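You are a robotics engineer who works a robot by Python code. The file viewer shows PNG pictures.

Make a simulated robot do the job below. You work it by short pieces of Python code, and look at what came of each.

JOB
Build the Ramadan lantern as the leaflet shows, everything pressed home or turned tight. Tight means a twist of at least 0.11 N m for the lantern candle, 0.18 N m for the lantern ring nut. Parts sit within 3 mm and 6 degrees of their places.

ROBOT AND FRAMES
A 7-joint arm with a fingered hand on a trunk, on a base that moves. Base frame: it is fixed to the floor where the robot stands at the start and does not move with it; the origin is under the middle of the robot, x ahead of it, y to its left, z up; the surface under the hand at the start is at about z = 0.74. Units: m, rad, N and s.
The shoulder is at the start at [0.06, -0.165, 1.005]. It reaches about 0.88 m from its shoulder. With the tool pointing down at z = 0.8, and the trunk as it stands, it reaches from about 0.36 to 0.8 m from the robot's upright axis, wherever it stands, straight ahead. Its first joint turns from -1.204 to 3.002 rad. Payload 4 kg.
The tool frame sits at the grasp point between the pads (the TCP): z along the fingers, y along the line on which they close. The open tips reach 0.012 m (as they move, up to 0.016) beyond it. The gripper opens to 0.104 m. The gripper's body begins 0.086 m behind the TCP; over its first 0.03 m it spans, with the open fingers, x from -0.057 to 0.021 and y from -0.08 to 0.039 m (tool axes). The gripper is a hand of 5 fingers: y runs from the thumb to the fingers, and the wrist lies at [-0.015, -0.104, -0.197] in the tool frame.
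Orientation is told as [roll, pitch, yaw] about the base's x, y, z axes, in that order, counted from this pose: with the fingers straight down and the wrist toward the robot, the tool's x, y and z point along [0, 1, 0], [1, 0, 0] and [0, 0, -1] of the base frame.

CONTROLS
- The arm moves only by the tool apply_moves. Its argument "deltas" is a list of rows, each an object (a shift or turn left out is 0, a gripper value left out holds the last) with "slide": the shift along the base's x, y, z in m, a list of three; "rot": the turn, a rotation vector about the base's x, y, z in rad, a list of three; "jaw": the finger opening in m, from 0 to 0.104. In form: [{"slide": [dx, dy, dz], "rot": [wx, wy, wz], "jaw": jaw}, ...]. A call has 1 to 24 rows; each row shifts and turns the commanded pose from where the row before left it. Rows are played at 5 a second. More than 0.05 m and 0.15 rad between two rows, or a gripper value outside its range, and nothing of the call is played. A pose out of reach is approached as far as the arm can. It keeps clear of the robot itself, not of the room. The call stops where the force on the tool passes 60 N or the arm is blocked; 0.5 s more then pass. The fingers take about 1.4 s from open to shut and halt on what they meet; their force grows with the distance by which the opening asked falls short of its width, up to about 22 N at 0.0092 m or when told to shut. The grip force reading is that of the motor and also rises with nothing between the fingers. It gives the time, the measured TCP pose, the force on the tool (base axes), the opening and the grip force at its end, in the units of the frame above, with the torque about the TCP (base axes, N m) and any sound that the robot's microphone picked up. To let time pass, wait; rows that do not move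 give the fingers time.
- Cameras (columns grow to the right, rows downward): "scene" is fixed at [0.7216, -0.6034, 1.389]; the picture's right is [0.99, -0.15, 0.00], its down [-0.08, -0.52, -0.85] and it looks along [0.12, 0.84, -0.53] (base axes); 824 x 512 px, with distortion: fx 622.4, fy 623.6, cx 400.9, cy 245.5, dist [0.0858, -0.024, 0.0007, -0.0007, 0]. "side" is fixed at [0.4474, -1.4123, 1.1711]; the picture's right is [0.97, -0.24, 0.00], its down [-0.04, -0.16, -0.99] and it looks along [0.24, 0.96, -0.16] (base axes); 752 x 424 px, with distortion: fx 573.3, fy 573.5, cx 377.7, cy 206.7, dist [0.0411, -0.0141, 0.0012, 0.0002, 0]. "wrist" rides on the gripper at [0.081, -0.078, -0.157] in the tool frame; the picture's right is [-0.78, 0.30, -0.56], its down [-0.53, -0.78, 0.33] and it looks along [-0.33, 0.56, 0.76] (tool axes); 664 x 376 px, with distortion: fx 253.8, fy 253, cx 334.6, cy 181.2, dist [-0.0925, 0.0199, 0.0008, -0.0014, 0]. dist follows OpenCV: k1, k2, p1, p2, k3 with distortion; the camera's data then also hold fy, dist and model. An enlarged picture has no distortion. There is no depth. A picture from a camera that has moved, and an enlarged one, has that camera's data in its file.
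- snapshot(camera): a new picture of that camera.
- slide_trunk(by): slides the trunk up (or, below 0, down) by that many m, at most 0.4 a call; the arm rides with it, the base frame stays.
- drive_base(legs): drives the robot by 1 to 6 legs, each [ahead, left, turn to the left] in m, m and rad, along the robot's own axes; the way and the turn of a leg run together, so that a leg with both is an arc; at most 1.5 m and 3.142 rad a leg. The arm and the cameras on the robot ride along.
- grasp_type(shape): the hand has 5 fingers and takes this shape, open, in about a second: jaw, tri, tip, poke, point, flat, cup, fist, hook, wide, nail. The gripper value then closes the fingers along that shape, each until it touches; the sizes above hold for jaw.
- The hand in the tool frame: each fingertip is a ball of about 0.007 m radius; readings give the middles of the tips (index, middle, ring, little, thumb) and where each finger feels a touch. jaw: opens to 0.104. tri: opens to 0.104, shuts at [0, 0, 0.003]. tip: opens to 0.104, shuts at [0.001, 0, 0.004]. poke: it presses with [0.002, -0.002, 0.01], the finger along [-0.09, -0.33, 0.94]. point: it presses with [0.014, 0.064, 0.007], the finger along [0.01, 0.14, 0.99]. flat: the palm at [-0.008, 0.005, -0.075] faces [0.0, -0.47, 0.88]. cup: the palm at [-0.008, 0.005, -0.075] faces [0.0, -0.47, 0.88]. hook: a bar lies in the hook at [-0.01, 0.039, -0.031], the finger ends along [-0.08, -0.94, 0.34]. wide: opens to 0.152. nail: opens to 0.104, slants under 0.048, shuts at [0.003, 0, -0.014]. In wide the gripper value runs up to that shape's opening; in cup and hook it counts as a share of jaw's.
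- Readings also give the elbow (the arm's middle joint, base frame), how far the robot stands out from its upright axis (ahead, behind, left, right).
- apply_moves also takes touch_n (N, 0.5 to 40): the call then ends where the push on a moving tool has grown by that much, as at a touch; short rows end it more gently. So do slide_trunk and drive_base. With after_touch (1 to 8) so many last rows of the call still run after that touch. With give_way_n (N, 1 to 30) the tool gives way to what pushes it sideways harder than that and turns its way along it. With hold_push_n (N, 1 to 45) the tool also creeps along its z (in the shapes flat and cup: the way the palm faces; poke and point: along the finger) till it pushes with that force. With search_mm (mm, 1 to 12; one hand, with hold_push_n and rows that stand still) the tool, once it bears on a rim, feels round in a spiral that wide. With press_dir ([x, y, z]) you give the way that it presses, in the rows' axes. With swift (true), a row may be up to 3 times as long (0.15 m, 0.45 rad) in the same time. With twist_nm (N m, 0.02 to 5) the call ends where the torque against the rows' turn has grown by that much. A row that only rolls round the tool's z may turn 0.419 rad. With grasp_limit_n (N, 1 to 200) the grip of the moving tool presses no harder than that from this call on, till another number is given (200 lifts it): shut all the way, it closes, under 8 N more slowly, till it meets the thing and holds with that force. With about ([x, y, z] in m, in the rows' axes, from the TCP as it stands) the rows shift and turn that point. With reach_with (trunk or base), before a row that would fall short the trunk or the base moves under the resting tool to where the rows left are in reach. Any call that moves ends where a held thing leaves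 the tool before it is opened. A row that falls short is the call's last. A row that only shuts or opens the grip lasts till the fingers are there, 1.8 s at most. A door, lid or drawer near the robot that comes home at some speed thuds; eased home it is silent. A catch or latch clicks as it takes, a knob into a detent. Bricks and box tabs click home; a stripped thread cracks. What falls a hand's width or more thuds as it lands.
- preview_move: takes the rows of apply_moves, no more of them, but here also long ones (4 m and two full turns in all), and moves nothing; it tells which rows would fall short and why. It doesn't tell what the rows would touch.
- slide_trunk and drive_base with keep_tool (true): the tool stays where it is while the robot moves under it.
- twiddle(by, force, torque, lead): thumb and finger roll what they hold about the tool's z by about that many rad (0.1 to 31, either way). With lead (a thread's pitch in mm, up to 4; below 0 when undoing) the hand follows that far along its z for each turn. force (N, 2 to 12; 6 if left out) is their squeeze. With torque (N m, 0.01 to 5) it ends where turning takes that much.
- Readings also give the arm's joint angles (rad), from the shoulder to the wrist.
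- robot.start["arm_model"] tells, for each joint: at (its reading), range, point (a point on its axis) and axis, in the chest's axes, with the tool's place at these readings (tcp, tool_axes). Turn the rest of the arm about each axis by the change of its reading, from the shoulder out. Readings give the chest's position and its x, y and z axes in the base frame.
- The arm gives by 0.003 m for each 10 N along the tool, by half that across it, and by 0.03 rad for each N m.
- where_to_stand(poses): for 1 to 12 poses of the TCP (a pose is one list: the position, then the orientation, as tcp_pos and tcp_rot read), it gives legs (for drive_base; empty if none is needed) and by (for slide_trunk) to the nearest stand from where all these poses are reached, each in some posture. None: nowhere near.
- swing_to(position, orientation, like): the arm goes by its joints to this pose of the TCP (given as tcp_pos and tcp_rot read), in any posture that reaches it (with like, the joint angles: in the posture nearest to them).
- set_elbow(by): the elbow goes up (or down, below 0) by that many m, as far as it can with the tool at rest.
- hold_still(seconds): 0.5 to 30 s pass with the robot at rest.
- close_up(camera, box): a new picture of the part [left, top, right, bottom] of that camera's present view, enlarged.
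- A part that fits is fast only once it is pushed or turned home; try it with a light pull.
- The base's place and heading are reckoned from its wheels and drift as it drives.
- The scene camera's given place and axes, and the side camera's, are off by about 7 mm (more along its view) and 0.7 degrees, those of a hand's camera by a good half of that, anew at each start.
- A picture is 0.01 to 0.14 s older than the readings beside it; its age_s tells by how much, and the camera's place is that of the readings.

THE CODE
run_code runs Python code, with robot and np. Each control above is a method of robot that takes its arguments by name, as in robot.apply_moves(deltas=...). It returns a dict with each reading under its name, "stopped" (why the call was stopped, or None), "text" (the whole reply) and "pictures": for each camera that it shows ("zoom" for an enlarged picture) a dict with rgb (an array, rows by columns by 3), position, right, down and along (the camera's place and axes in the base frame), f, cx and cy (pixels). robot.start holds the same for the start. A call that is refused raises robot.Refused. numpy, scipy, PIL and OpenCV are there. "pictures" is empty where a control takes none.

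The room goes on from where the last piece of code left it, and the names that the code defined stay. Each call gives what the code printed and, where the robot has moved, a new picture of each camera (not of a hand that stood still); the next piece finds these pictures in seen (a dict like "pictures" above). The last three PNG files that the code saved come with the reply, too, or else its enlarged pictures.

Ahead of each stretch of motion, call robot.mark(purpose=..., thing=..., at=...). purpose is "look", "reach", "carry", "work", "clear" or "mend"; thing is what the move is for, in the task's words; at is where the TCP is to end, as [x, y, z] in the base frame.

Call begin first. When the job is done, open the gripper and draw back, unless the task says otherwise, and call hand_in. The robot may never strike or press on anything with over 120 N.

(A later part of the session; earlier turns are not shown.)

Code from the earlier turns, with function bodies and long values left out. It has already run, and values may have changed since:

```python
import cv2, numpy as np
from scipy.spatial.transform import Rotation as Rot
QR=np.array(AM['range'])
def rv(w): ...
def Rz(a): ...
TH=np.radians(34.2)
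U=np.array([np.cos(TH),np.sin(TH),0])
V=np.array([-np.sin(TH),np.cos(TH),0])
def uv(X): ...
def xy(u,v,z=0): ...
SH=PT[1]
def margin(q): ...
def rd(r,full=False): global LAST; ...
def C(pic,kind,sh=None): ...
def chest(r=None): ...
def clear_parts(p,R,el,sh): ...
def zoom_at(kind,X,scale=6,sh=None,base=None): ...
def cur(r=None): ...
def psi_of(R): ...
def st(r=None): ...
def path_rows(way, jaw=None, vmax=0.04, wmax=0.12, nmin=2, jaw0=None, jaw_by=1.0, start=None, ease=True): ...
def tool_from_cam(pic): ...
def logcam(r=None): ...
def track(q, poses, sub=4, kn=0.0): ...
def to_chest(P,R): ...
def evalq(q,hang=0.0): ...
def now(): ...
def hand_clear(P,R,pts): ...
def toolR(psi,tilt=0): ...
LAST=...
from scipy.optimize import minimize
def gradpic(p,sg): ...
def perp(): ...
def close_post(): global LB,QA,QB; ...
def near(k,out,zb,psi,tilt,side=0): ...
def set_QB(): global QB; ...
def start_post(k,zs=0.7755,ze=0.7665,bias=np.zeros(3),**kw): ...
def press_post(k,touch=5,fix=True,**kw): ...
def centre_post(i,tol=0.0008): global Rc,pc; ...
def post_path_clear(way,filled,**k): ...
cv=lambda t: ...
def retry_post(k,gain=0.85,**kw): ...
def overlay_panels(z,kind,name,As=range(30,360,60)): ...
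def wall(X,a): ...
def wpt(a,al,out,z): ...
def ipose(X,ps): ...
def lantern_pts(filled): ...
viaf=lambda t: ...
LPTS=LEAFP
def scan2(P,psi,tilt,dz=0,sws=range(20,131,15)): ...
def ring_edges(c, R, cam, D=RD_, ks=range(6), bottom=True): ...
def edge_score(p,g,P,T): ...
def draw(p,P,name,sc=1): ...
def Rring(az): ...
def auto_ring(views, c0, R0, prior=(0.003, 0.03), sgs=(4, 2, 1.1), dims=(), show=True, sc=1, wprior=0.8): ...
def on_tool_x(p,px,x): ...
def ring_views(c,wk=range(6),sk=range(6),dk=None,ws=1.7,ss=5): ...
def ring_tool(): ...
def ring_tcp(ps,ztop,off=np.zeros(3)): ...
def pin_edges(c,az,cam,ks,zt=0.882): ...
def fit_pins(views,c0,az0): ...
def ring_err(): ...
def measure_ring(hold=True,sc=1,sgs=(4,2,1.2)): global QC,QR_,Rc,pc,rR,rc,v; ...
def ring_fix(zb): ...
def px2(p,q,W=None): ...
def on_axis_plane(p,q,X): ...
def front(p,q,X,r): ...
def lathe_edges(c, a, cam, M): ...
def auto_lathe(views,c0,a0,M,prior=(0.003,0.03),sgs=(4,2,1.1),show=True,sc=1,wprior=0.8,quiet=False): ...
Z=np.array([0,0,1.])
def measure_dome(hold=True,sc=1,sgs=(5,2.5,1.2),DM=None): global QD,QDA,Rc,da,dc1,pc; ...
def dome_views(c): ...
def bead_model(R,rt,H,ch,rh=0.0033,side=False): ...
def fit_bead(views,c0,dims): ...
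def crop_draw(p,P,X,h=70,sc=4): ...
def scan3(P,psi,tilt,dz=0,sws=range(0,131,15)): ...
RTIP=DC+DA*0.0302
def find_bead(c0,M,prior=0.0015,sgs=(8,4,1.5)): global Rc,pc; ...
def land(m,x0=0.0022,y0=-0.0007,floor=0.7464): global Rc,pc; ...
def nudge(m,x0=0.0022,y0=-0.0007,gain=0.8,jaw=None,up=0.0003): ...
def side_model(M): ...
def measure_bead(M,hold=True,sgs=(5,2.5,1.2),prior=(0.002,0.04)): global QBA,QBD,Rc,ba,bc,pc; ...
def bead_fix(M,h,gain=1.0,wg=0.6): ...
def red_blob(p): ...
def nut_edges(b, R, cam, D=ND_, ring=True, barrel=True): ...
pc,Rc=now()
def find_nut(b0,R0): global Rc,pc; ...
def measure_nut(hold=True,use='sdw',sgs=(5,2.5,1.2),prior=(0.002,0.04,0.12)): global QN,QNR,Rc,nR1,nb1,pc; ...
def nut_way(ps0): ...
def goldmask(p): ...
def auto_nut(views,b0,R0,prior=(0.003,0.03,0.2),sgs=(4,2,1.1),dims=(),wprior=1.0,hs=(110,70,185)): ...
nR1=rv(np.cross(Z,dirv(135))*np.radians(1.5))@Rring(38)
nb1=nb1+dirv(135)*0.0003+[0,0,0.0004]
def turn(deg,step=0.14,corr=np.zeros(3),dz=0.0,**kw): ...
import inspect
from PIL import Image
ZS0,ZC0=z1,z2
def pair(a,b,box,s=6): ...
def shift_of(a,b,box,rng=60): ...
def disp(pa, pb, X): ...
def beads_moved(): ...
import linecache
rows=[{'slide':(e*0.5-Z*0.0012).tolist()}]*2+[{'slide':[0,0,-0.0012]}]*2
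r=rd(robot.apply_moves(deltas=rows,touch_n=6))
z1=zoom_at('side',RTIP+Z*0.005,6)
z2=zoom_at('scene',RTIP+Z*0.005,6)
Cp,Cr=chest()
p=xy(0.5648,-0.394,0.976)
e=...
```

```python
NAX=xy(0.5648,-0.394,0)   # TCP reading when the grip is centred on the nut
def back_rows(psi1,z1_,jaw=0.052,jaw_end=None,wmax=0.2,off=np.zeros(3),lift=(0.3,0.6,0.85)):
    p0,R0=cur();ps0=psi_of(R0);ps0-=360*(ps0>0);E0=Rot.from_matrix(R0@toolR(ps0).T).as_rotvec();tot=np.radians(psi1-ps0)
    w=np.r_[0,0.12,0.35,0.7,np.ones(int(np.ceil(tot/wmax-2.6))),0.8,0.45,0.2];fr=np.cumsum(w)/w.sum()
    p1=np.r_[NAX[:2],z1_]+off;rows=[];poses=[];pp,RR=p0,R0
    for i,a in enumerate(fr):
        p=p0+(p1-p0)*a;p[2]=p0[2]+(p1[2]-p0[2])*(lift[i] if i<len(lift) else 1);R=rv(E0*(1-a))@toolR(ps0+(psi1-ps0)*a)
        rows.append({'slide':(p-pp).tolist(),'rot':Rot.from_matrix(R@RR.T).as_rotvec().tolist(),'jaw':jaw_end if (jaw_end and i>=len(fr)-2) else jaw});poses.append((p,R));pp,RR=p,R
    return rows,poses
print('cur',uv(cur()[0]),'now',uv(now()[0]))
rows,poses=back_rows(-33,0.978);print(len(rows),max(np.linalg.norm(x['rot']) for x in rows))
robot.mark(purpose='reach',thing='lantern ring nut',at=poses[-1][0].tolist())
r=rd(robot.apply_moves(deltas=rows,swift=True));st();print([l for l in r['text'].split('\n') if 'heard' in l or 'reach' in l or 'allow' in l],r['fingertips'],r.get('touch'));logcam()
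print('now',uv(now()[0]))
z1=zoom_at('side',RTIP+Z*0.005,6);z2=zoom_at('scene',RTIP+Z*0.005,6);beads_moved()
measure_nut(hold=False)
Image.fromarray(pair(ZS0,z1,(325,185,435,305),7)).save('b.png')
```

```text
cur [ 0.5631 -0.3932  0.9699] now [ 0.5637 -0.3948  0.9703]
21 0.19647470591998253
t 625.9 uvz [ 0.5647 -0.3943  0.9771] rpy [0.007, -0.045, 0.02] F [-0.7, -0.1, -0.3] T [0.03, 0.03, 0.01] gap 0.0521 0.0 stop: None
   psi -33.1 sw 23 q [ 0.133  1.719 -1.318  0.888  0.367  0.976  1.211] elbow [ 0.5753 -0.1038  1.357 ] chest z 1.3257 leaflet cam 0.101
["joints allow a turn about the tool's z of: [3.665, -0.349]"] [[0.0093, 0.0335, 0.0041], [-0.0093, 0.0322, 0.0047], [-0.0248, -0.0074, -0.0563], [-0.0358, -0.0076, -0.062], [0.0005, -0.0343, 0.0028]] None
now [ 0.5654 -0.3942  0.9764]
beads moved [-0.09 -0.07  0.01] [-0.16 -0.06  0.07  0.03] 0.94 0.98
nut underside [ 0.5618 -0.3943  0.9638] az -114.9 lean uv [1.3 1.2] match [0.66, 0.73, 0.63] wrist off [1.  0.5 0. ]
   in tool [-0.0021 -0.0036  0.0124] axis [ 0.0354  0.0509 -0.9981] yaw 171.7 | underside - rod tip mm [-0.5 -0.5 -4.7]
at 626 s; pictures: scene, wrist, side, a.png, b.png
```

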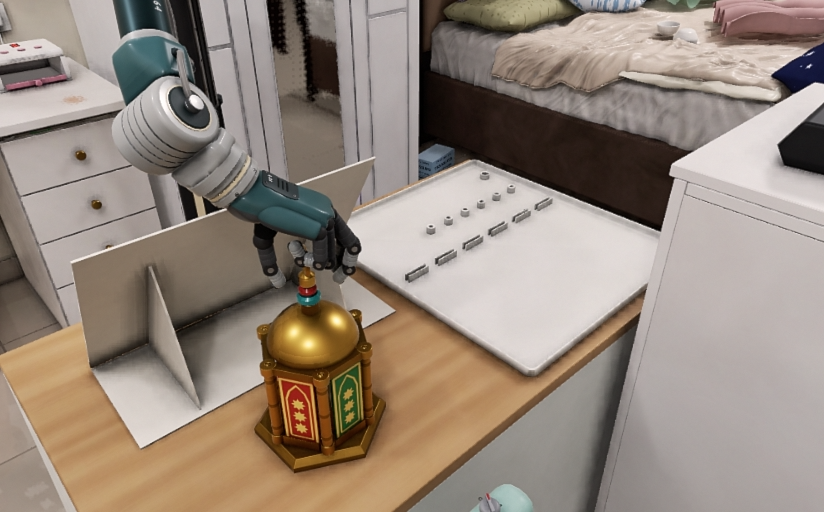

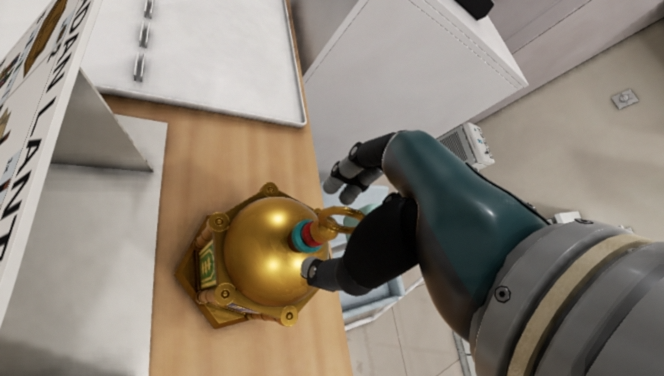

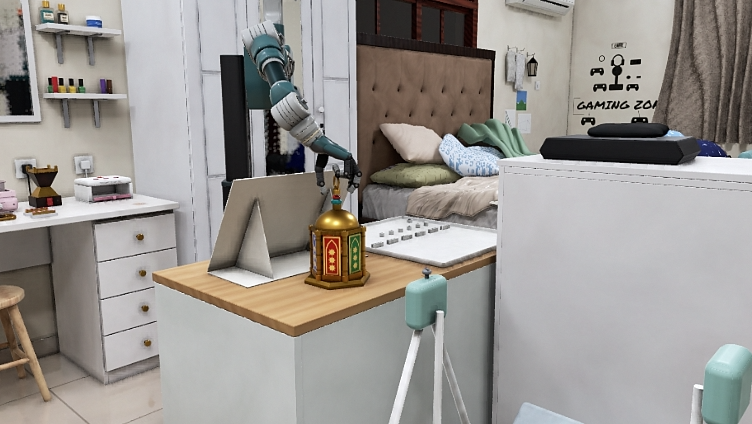

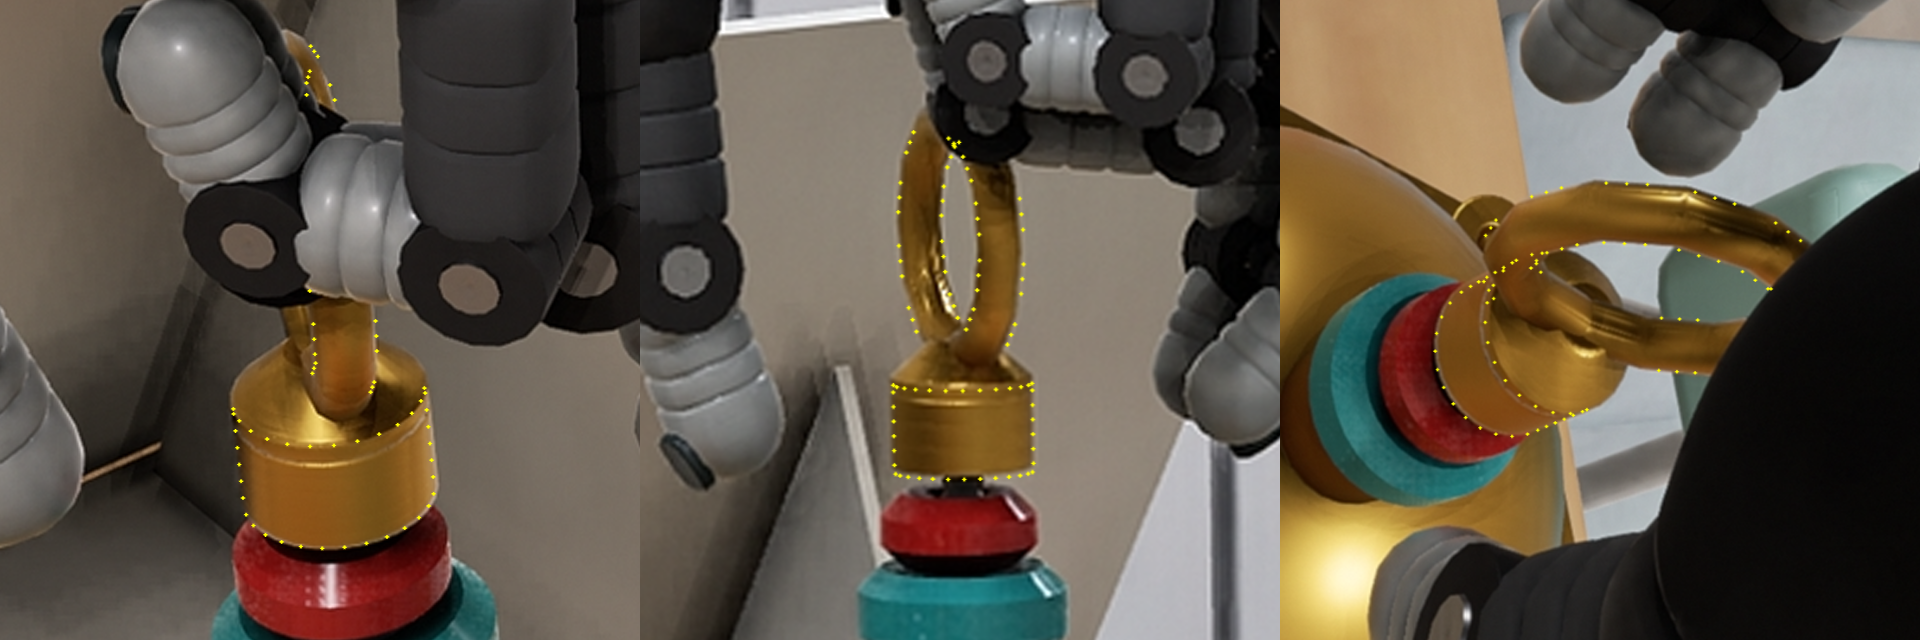

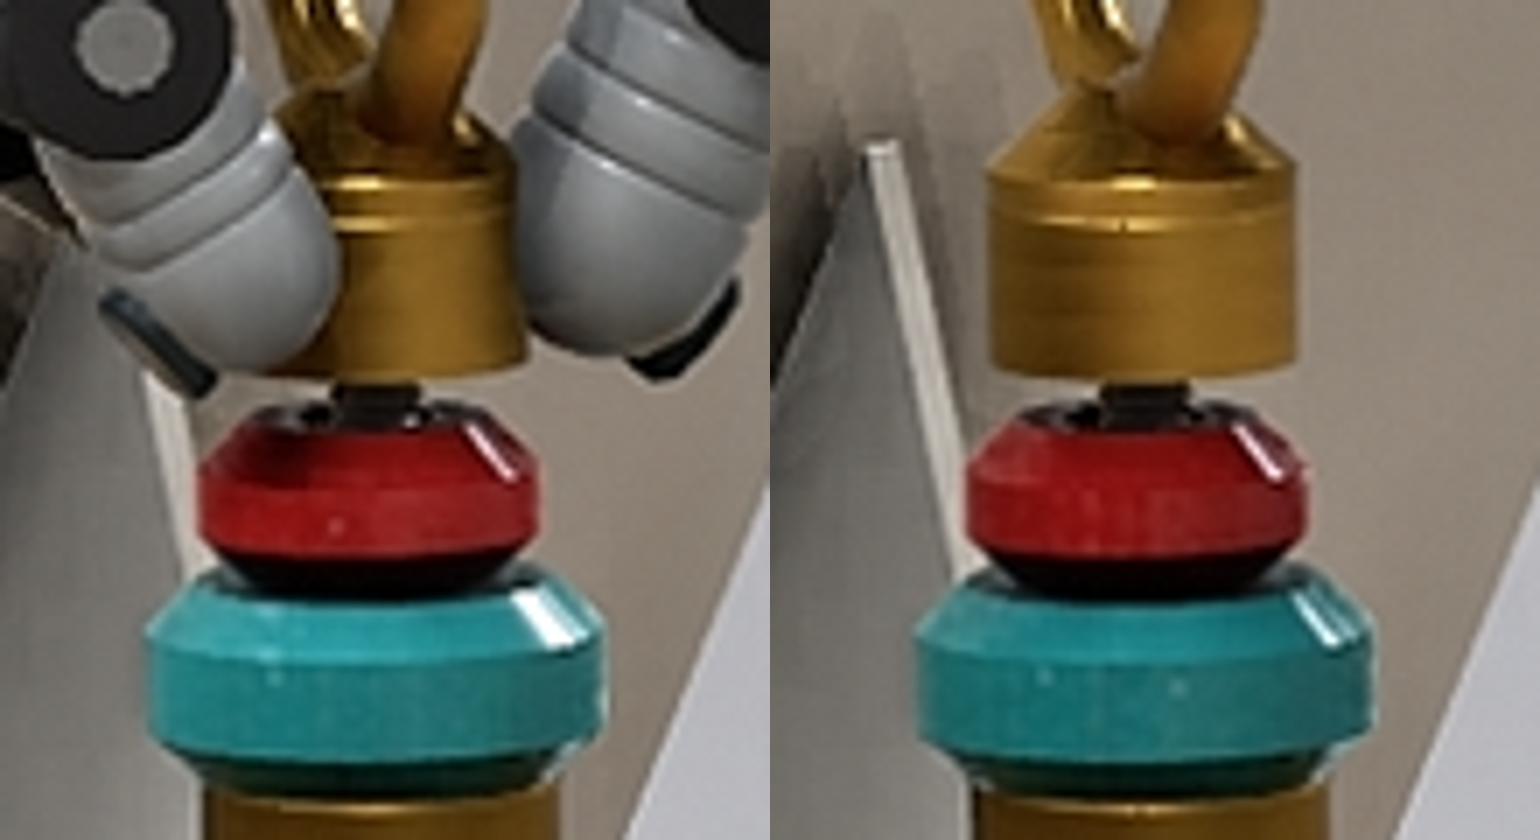

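```python
NAX=xy(0.5625,-0.3938,0)
NS0,NC0=z1,z2
def close_on(e,lim=16):
    robot.mark(purpose='reach',thing='lantern ring nut',at=(cur()[0]+e).tolist())
    rows=[{'slide':(e*0.65).tolist(),'jaw':0.034},{'slide':(e*0.35).tolist(),'jaw':0.022},{'jaw':0.0}]
    r=rd(robot.apply_moves(deltas=rows,grasp_limit_n=lim));print([l for l in r['text'].split('\n') if 'heard' in l],r['fingertips'],r.get('touch'),'F uv',uv(np.array(r['contact_force'])).round(1));logcam();return r
r=close_on(U*-0.0025+V*0.0006+Z*0.0012)
measure_nut(hold=False)
```

```text
t 628.6 uvz [ 0.5616 -0.3936  0.9778] rpy [0.006, -0.043, 0.016] F [-1.1, -2.1, 0.2] T [0.03, -0.01, 0.0] gap 0.0163 11.4 stop: None
[] [[0.0094, 0.013, 0.0034], [-0.0103, 0.0097, 0.0029], [-0.0236, -0.0067, -0.0607], [-0.035, -0.0071, -0.0665], [-0.0005, -0.0149, 0.0024]] [[0.0051, 0.0087, 0.003], [-0.006, 0.0071, 0.0038], None, None, [0.0002, -0.0087, 0.0024]] F uv [-2.1 -1.1  0.2]
nut underside [ 0.5616 -0.3944  0.9642] az -116.1 lean uv [ 0.1 -0.4] match [0.62, 0.75, 0.68] wrist off [ 1.3 -0.7  0.8]
   in tool [ 0.001  -0.0013  0.0141] axis [ 0.0016  0.052  -0.9986] yaw 172.9 | underside - rod tip mm [-0.7 -0.6 -4.2]
at 629 s; pictures: scene, wrist, side, a.png
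```

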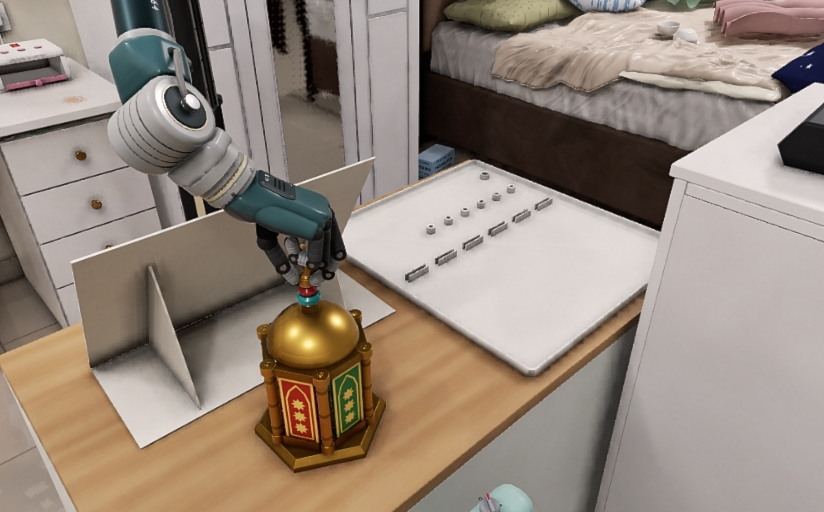

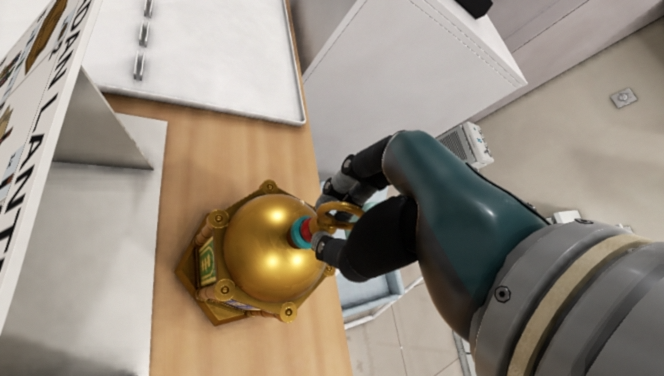

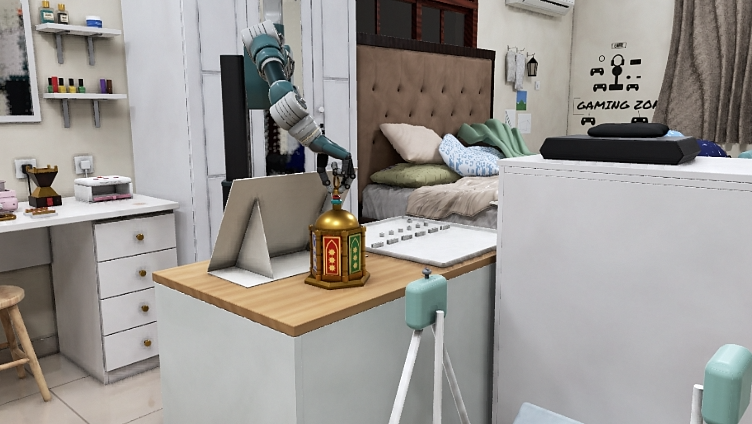

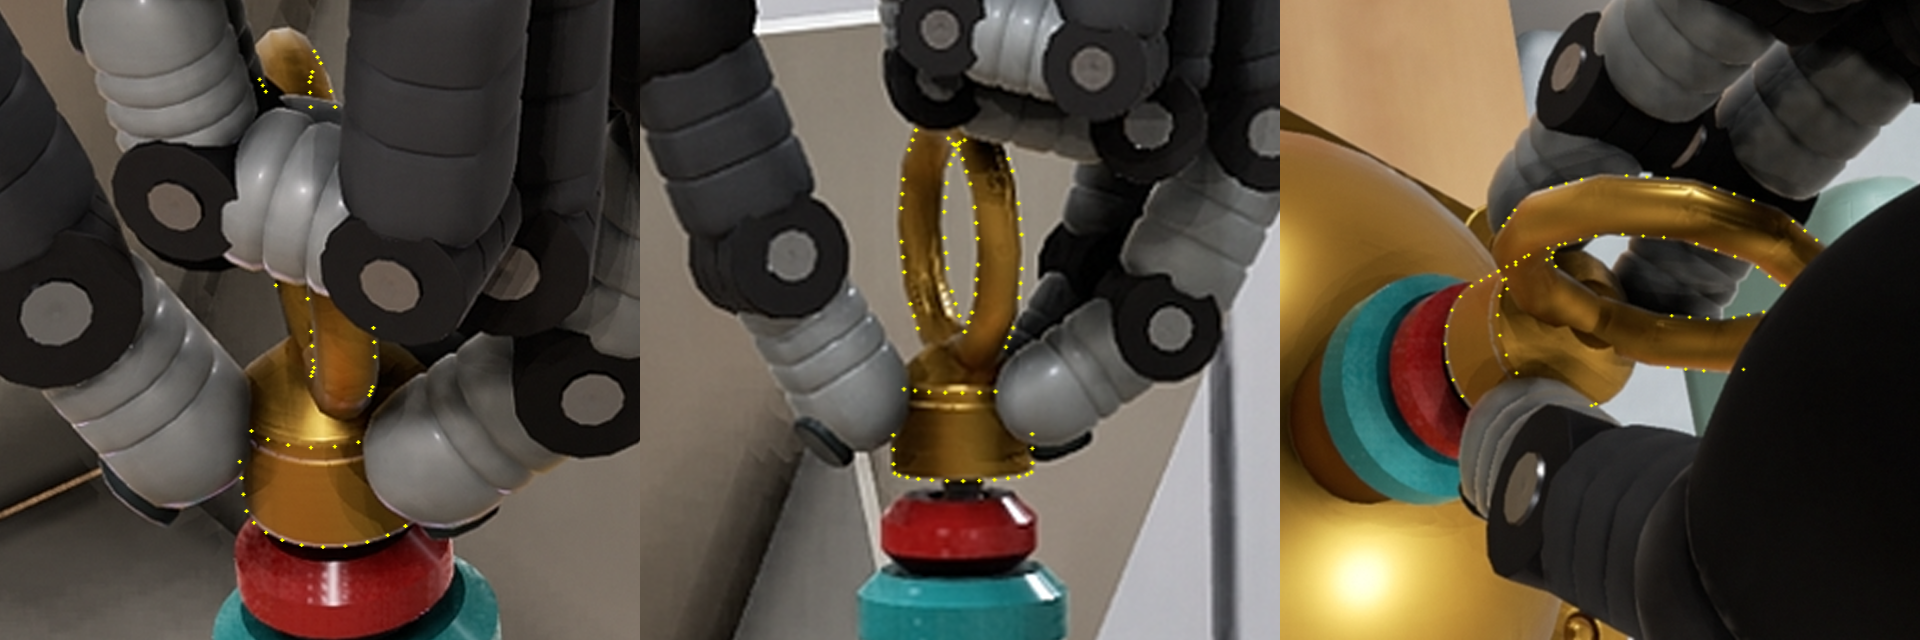

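```python
def grip_centre(r=None):
    r=r or LAST;f=np.array(r['fingertips'])[[0,1,4]];A=2*(f[1:,:2]-f[0,:2]);b=(f[1:,:2]**2).sum(1)-(f[0,:2]**2).sum();c=np.linalg.solve(A,b);return c,np.linalg.norm(f[0,:2]-c)
print(grip_centre())
GP=np.array([0.0011,-0.0002,0.0035])
robot.mark(purpose='work',thing='lantern ring nut',at=cur()[0].tolist())
r=turn(-186,step=0.141,hold_push_n=3,press_dir=[0,0,-1],twist_nm=0.14)
print(grip_centre(),'F uv',uv(np.array(r['contact_force'])).round(1))
def nut_drop():
    global z1,z2
    z1=zoom_at('side',RTIP+Z*0.005,6);z2=zoom_at('scene',RTIP+Z*0.005,6);beads_moved()
    s,m=shift_of(NS0,z1,(376,207,392,226),14);print('nut shoulder down mm %.2f'%(s[1]/2.39/0.989),round(m,2))
    Image.fromarray(pair(NS0,z1,(325,185,435,305),7)).save('b.png')
nut_drop();measure_nut()
```

```text
(array([0.0014, 0.0001]), np.float64(0.015144875941962972))
t 633.8 uvz [ 0.5664 -0.3927  0.9738] rpy [-0.002, -0.052, 3.056] F [0.2, -0.9, 3.4] T [0.03, 0.05, 0.05] gap 0.0121 16.2 stop: None
   psi 140.9 sw 69 q [ 1.03   1.37  -1.475  0.778  1.367 -1.731  2.463] elbow [ 0.6376 -0.1494  1.2807] chest z 1.325 leaflet hand 0.152
[] [[0.0057, 0.0105, 0.0017], [-0.0048, 0.0054, 0.0038], None, None, [-0.0008, -0.0077, 0.0024]]
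(array([0.0028, 0.0001]), np.float64(0.013994401464637249)) F uv [-0.3 -0.9  3.4]
beads moved [-0.08  0.01 -0.  ] [ 0.01  0.   -0.   -0.  ] 0.99 0.99
nut shoulder down mm 0.49 0.94
nut underside [ 0.5633 -0.3946  0.9634] az 58.3 lean uv [ 0.9 -0.5] match [0.57, 0.61, 0.49] wrist off [ 0.3  0.3 -0.6]
   in tool [ 0.0032 -0.0005  0.0108] axis [-0.0051  0.0353 -0.9994] yaw 172.3 | underside - rod tip mm [ 1.  -0.8 -5. ]
at 634 s; pictures: scene, wrist, side, b.png, a.png
```

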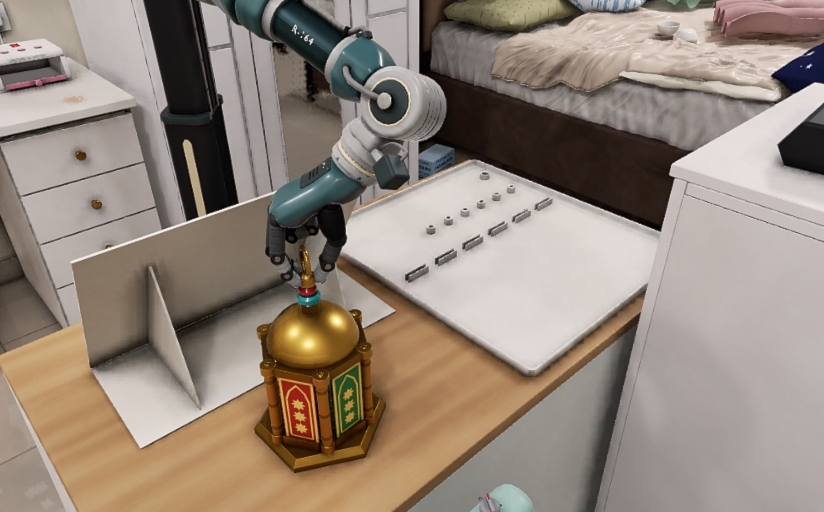

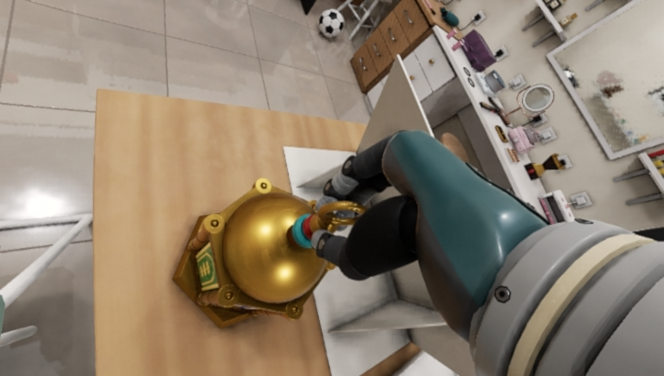

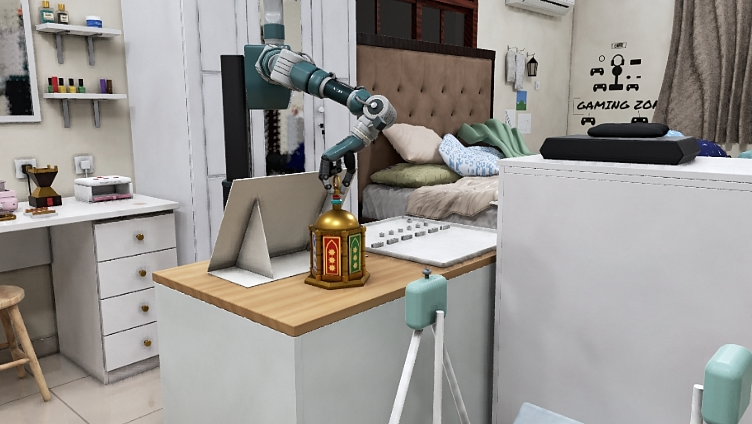

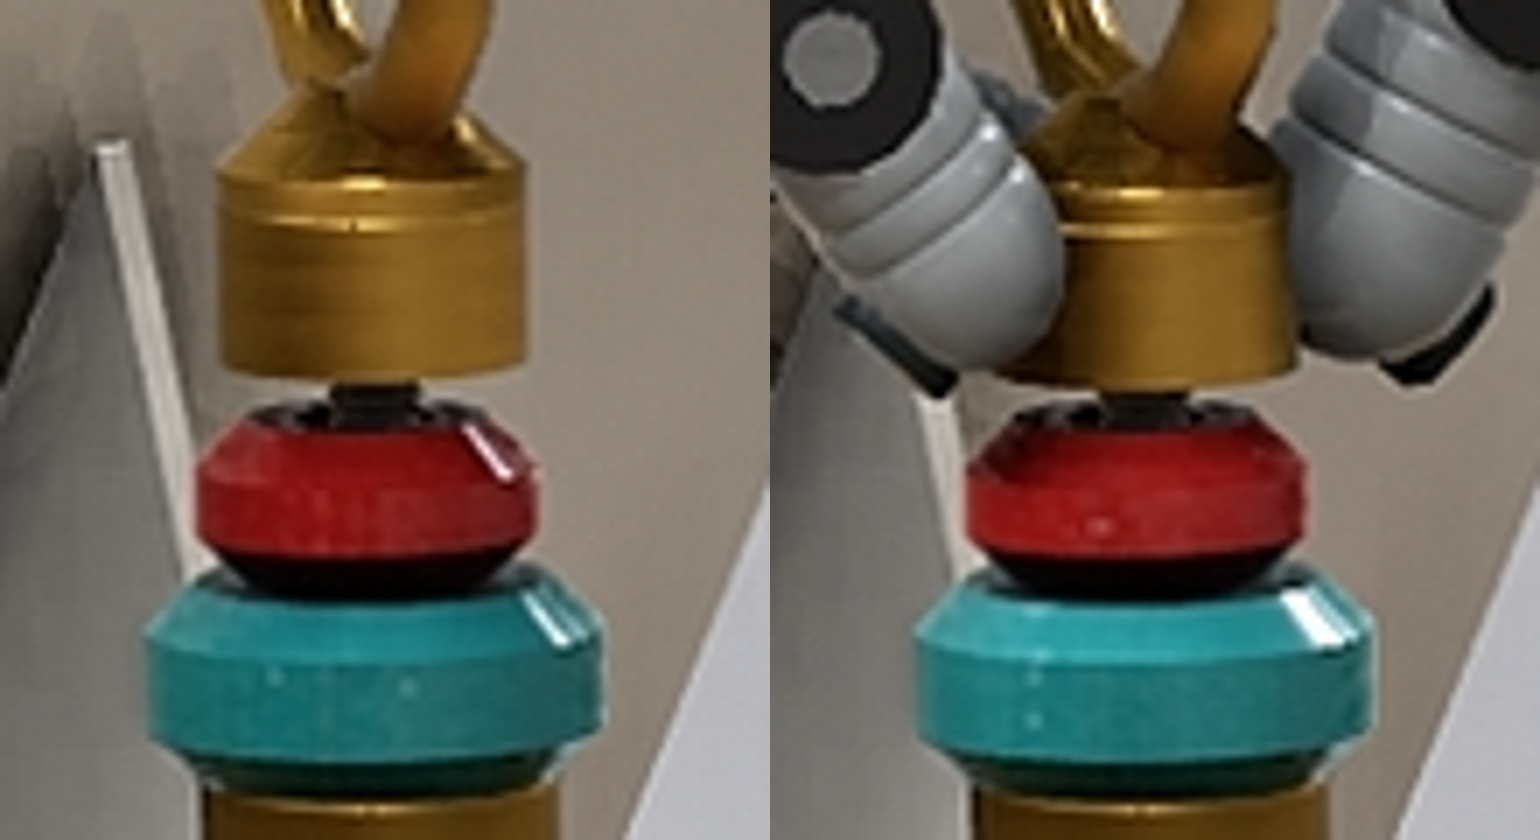

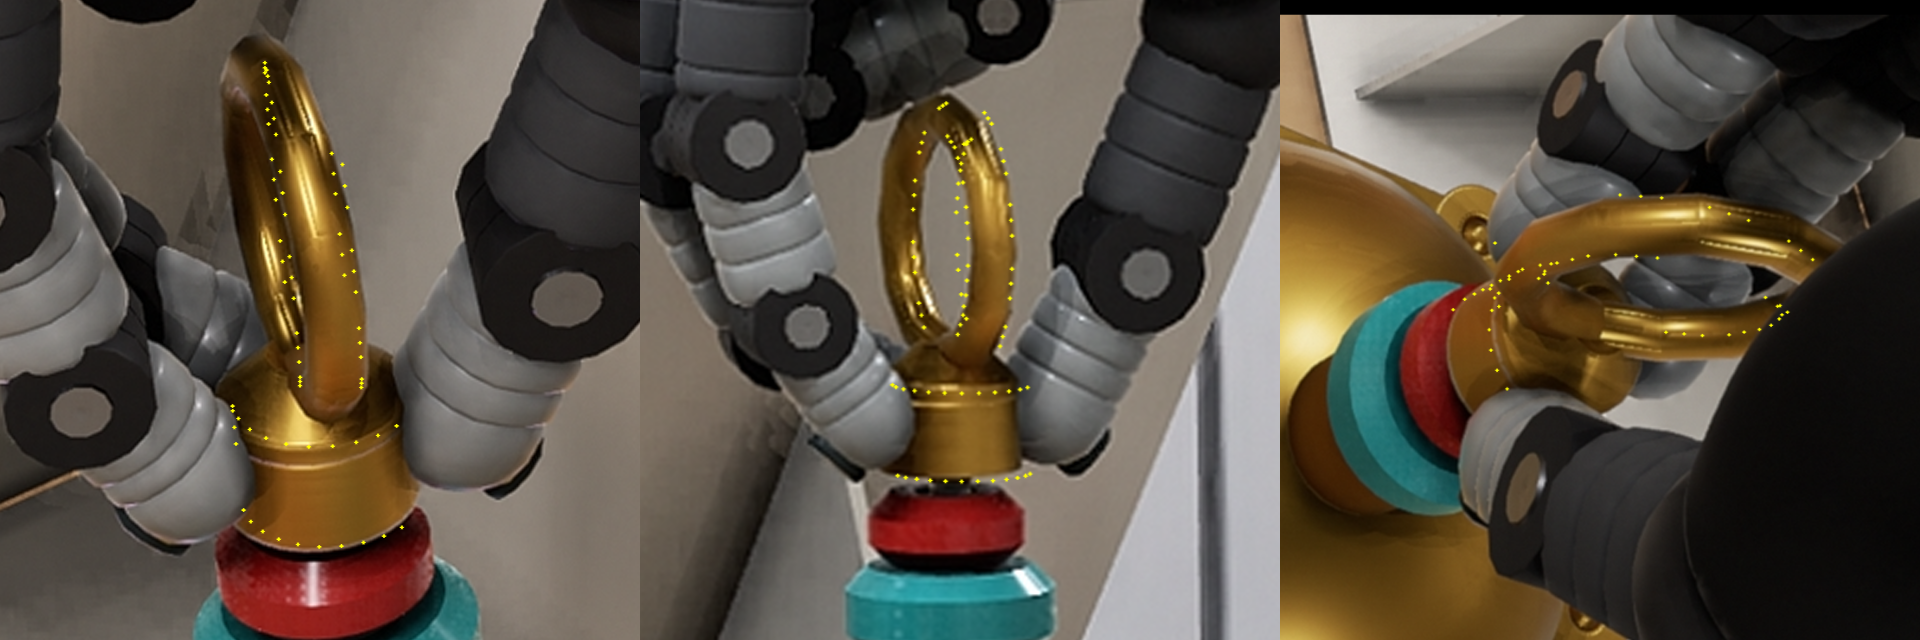

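```python
NZ=0.9642-0.0005
def nut_pose(az):
    global nb1,nR1
    nb1=xy(0.5617,-0.3943,NZ);nR1=Rz(np.radians(az)+TH)
def fit_az(az,use='sdw'):
    nut_pose(az);measure_nut(hold=False,use=use,sgs=(4,2,1.2),prior=(0.0005,0.006,0.2))
    return np.degrees(np.arctan2(uv(nR1[:,0])[1],uv(nR1[:,0])[0]))
NAZ=fit_az(-107);print(NAZ)
R33=toolR(-33);R219=toolR(-219)
CMD=-(R33@np.array([0.0014,0.0001,0]))+(R33@GP-R219@GP);CMD[2]=0;print('commanded offset',uv(CMD)*1e3)
def go_back(psi1,z,d,jaw_end=0.032):
    global NAX
    NAX=cur()[0]+d
    rows,poses=back_rows(psi1,z,jaw=0.044,jaw_end=jaw_end,wmax=0.21)
    robot.mark(purpose='reach',thing='lantern ring nut',at=poses[-1][0].tolist())
    r=rd(robot.apply_moves(deltas=rows,swift=True));st();print([l for l in r['text'].split('\n') if 'heard' in l or 'reach' in l or 'allow' in l],r['fingertips'],r.get('touch'));logcam();return r
r=go_back(-27,0.9772,-CMD)
nut_drop();NAZ=fit_az(NAZ)
```

```text
nut underside [ 0.5619 -0.3943  0.9636] az -112.5 lean uv [0.1 0.1] match [0.67, 0.74, 0.49] wrist off [ 0.7 -0.5 -0.8]
   in tool [0.0038 0.0008 0.0106] axis [-0.005   0.054  -0.9985] yaw -16.9 | underside - rod tip mm [-0.4 -0.5 -4.8]
-112.46358862483251
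commanded offset [0.4184 0.6771 0.    ]
t 638.5 uvz [ 0.5646 -0.3907  0.9759] rpy [0.007, -0.043, 0.127] F [0.1, 0.6, -0.1] T [0.03, 0.04, 0.01] gap 0.0318 0.1 stop: None
   psi -26.9 sw 21 q [ 0.051  1.682 -1.229  0.801  0.316  1.084  1.168] elbow [ 0.5831 -0.1108  1.3456] chest z 1.324 leaflet cam 0.1
["joints allow a turn about the tool's z of: [3.665, -0.175]"] [[0.0083, 0.0229, 0.005], [-0.0086, 0.0213, 0.0039], [-0.025, -0.0073, -0.0565], [-0.0362, -0.0076, -0.0618], [0.0001, -0.0228, 0.0031]] None
beads moved [-0.07  0.   -0.03] [ 0.02  0.01 -0.01 -0.  ] 0.98 0.98
nut shoulder down mm 0.48 0.94
nut underside [ 0.5616 -0.3944  0.9637] az -112.2 lean uv [ 0.1 -0. ] match [0.66, 0.77, 0.67] wrist off [0.5 0.1 0.2]
   in tool [-0.003  -0.0008  0.0116] axis [ 0.0063  0.0461 -0.9989] yaw 175.3 | underside - rod tip mm [-0.6 -0.6 -4.8]
at 639 s; pictures: scene, wrist, side, b.png, a.png
```

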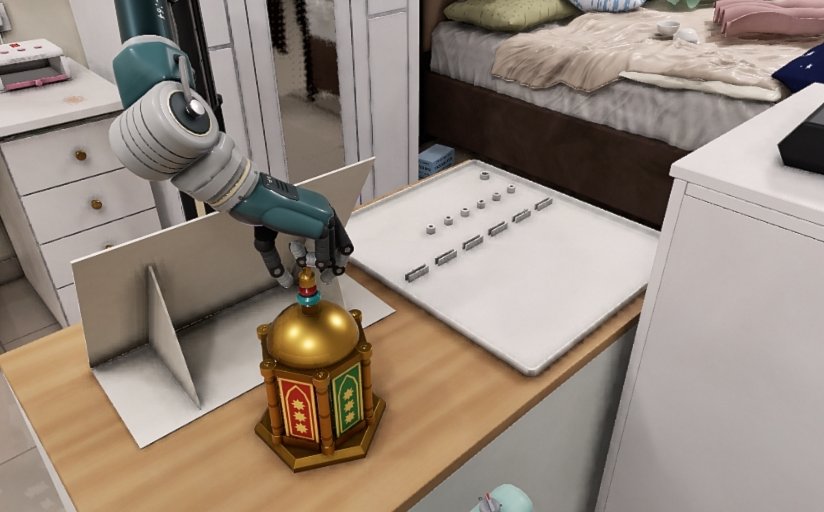

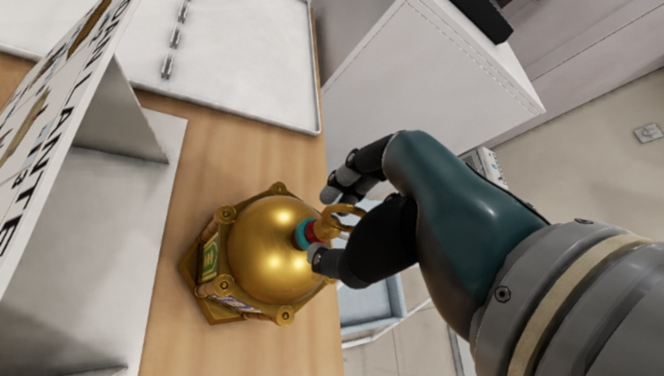

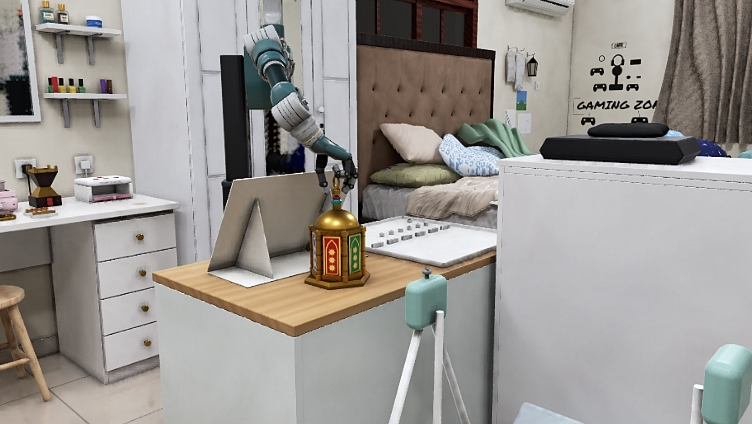

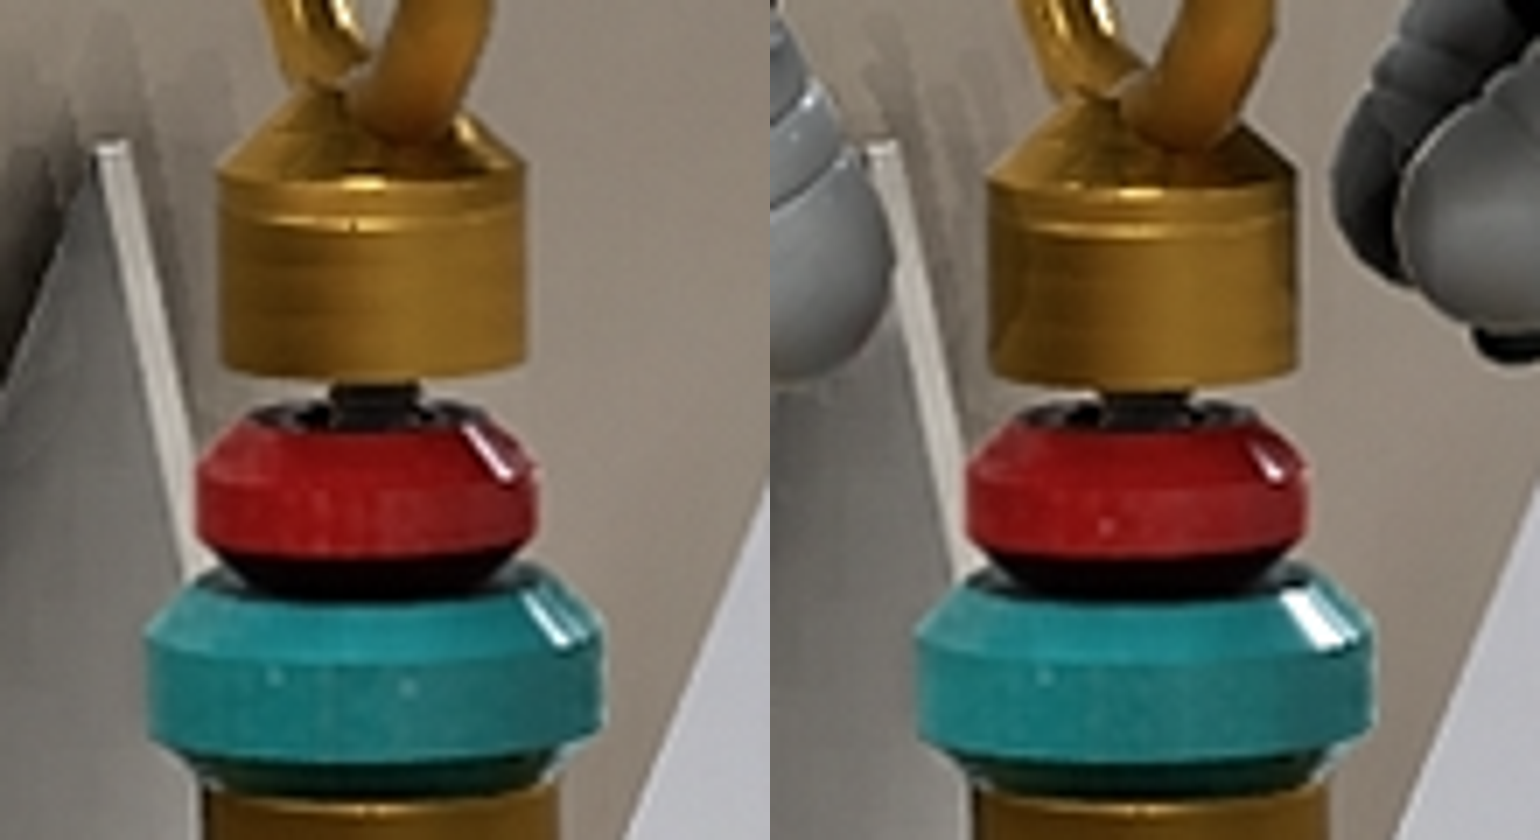

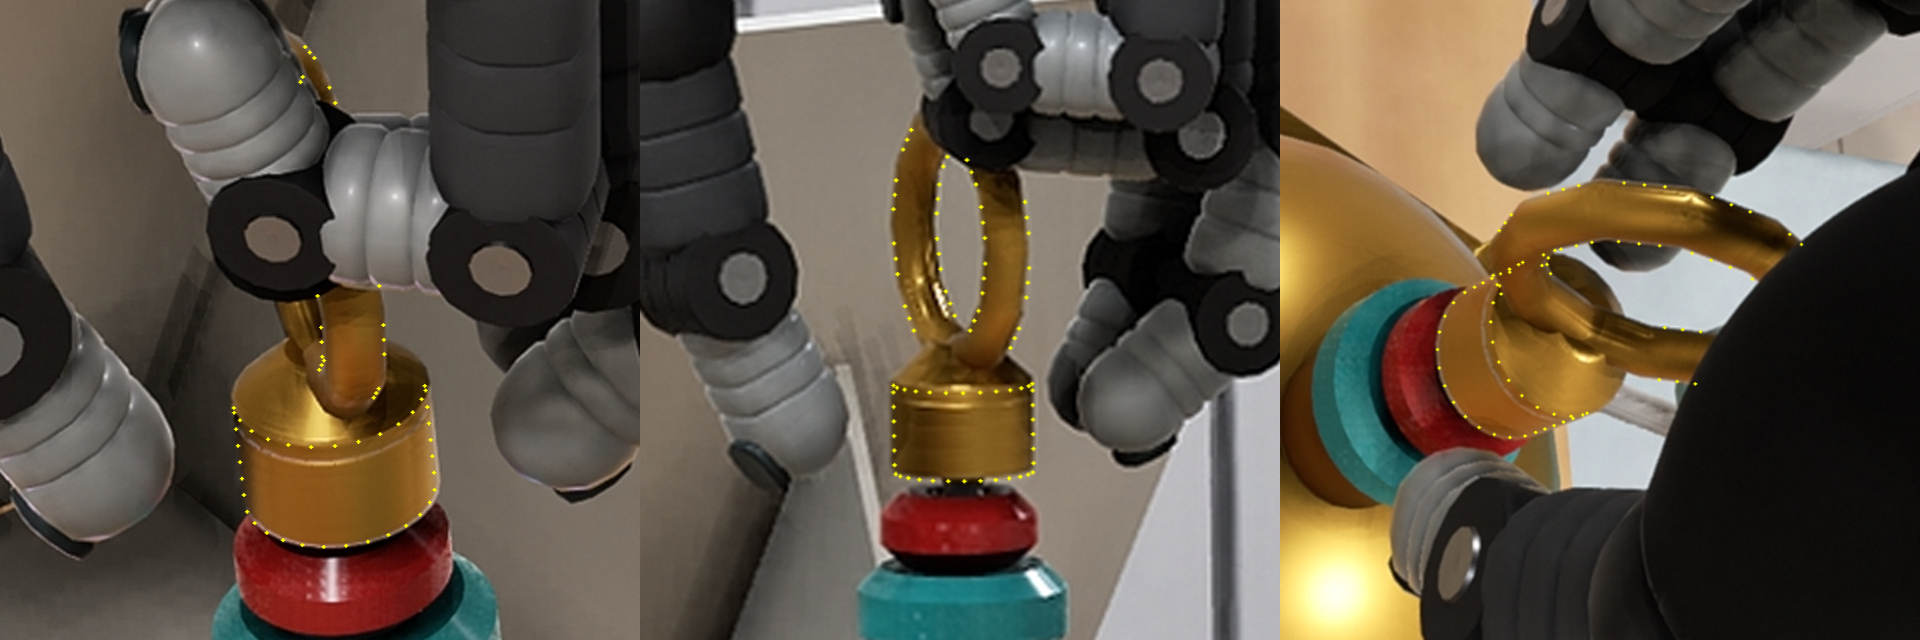

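```python
def nut_in_tool():
    # the nut's axis in the tool frame from the wrist picture alone (height and lean held)
    pc_,Rc_=now();w=C(zoom_at('wrist',nb1+Z*0.022,4),'wrist');best=None
    x=np.zeros(2)
    for sg in (4,2,1.2):
        G=gradpic(w,sg)
        P0,T0_=NE(nb1,nR1,w['position'])
        x=minimize(lambda x:-edge_score(w,G,P0+np.r_[x,0]*1e-3,T0_).sum()+0.5*(x@x)/4,x,method='L-BFGS-B',options=dict(eps=0.03)).x
    return x
e=Rc@np.array([-0.0023,-0.0004,0]);e[2]=0.0015
r=close_on(e);print(grip_centre())
```

```text
t 640.7 uvz [ 0.5616 -0.3927  0.976 ] rpy [0.005, -0.042, 0.127] F [-3.1, -0.8, 0.0] T [0.03, 0.0, -0.03] gap 0.0165 15.5 stop: None
[] [[0.0098, 0.0128, 0.0029], [-0.0105, 0.0125, 0.0021], [-0.0255, -0.0075, -0.0635], [-0.0357, -0.0064, -0.069], [0.001, -0.0116, 0.0016]] [[0.0065, 0.0101, 0.0028], [-0.0067, 0.0092, 0.0018], None, None, [-0.0008, -0.0084, 0.002]] F uv [-3.   1.1  0. ]
(array([-0.0002,  0.0026]), np.float64(0.014271004985186157))
at 641 s; pictures: scene, wrist, side
```

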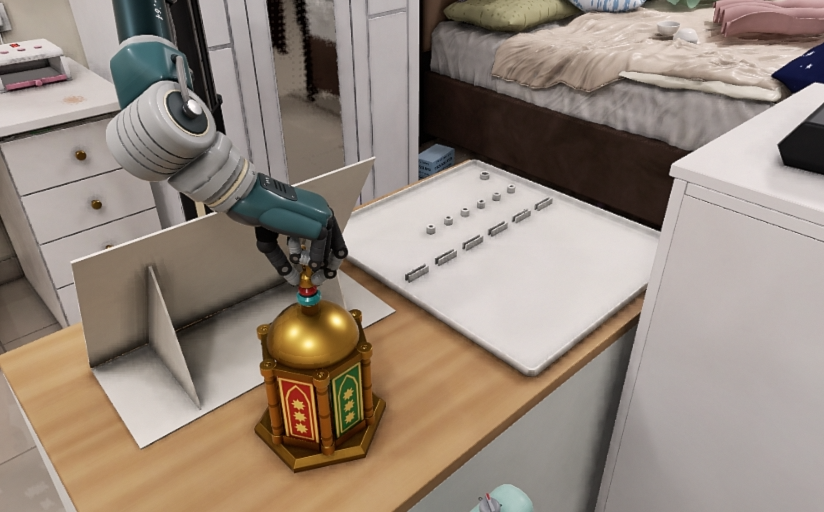

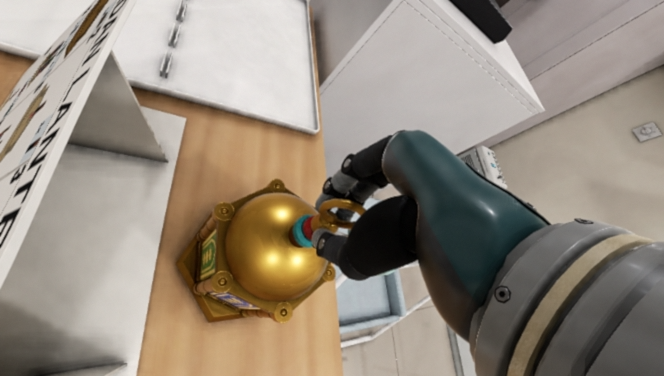

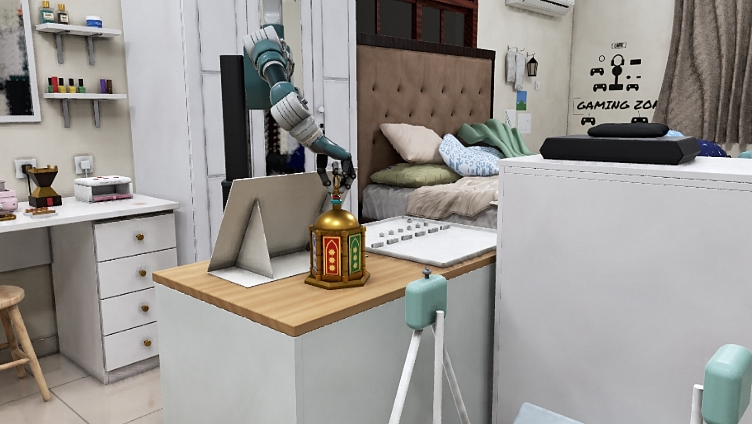

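```python
def stroke(deg,gp,corr=np.zeros(3),twist=0.14,push=3):
    global GP,NZ,NAZ
    GP=np.array([gp[0],gp[1],0.0035]);ps0=psi_of(cur()[1])
    robot.mark(purpose='work',thing='lantern ring nut',at=cur()[0].tolist())
    r=turn(deg,step=0.146,corr=corr,hold_push_n=push,press_dir=[0,0,-1],twist_nm=twist)
    print(grip_centre(),'F uv',uv(np.array(r['contact_force'])).round(1),[l for l in r['text'].split('\n') if 'allow' in l])
    dps=(psi_of(cur()[1])-ps0)%360-360;NZ+=dps/360*0.001*0.96;nut_drop();NAZ=fit_az((NAZ+dps+8)%180-180);return r
r=stroke(-190,(-0.0002,0.0008),corr=U*-0.0005+V*-0.0006)
```

```text
t 645.9 uvz [ 0.5631 -0.3958  0.9738] rpy [0.007, -0.054, 3.097] F [0.6, 0.7, 3.4] T [-0.01, -0.01, 0.0] gap 0.0155 16.4 stop: None
   psi 143.2 sw 67 q [ 1.105  1.382 -1.585  0.805  1.381 -1.698  2.45 ] elbow [ 0.6361 -0.148   1.2839] chest z 1.3239 leaflet hand 0.152
['heard: pop'] [[0.0064, 0.0098, 0.0017], [-0.0044, 0.0101, 0.0018], None, None, [0.0013, -0.0068, 0.0011]]
(array([-0.0008,  0.002 ]), np.float64(0.013051156745081055)) F uv [0.9 0.2 3.4] ["joints allow a turn about the tool's z of: [0.349, -2.094]"]
beads moved [-1.59 -0.33  0.62] [-0.07 -0.02  0.03  0.01] 0.97 0.98
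nut shoulder down mm 0.60 0.84
nut underside [ 0.5607 -0.3939  0.9634] az -110.5 lean uv [-0.4  0.4] match [0.64, 0.74, 0.64] wrist off [0.1 1.  0.5]
   in tool [0.001  0.0023 0.0101] axis [ 0.0043  0.0619 -0.9981] yaw -16.3 | underside - rod tip mm [-1.5 -0.1 -5.1]
at 646 s; pictures: scene, wrist, side, b.png, a.png
```

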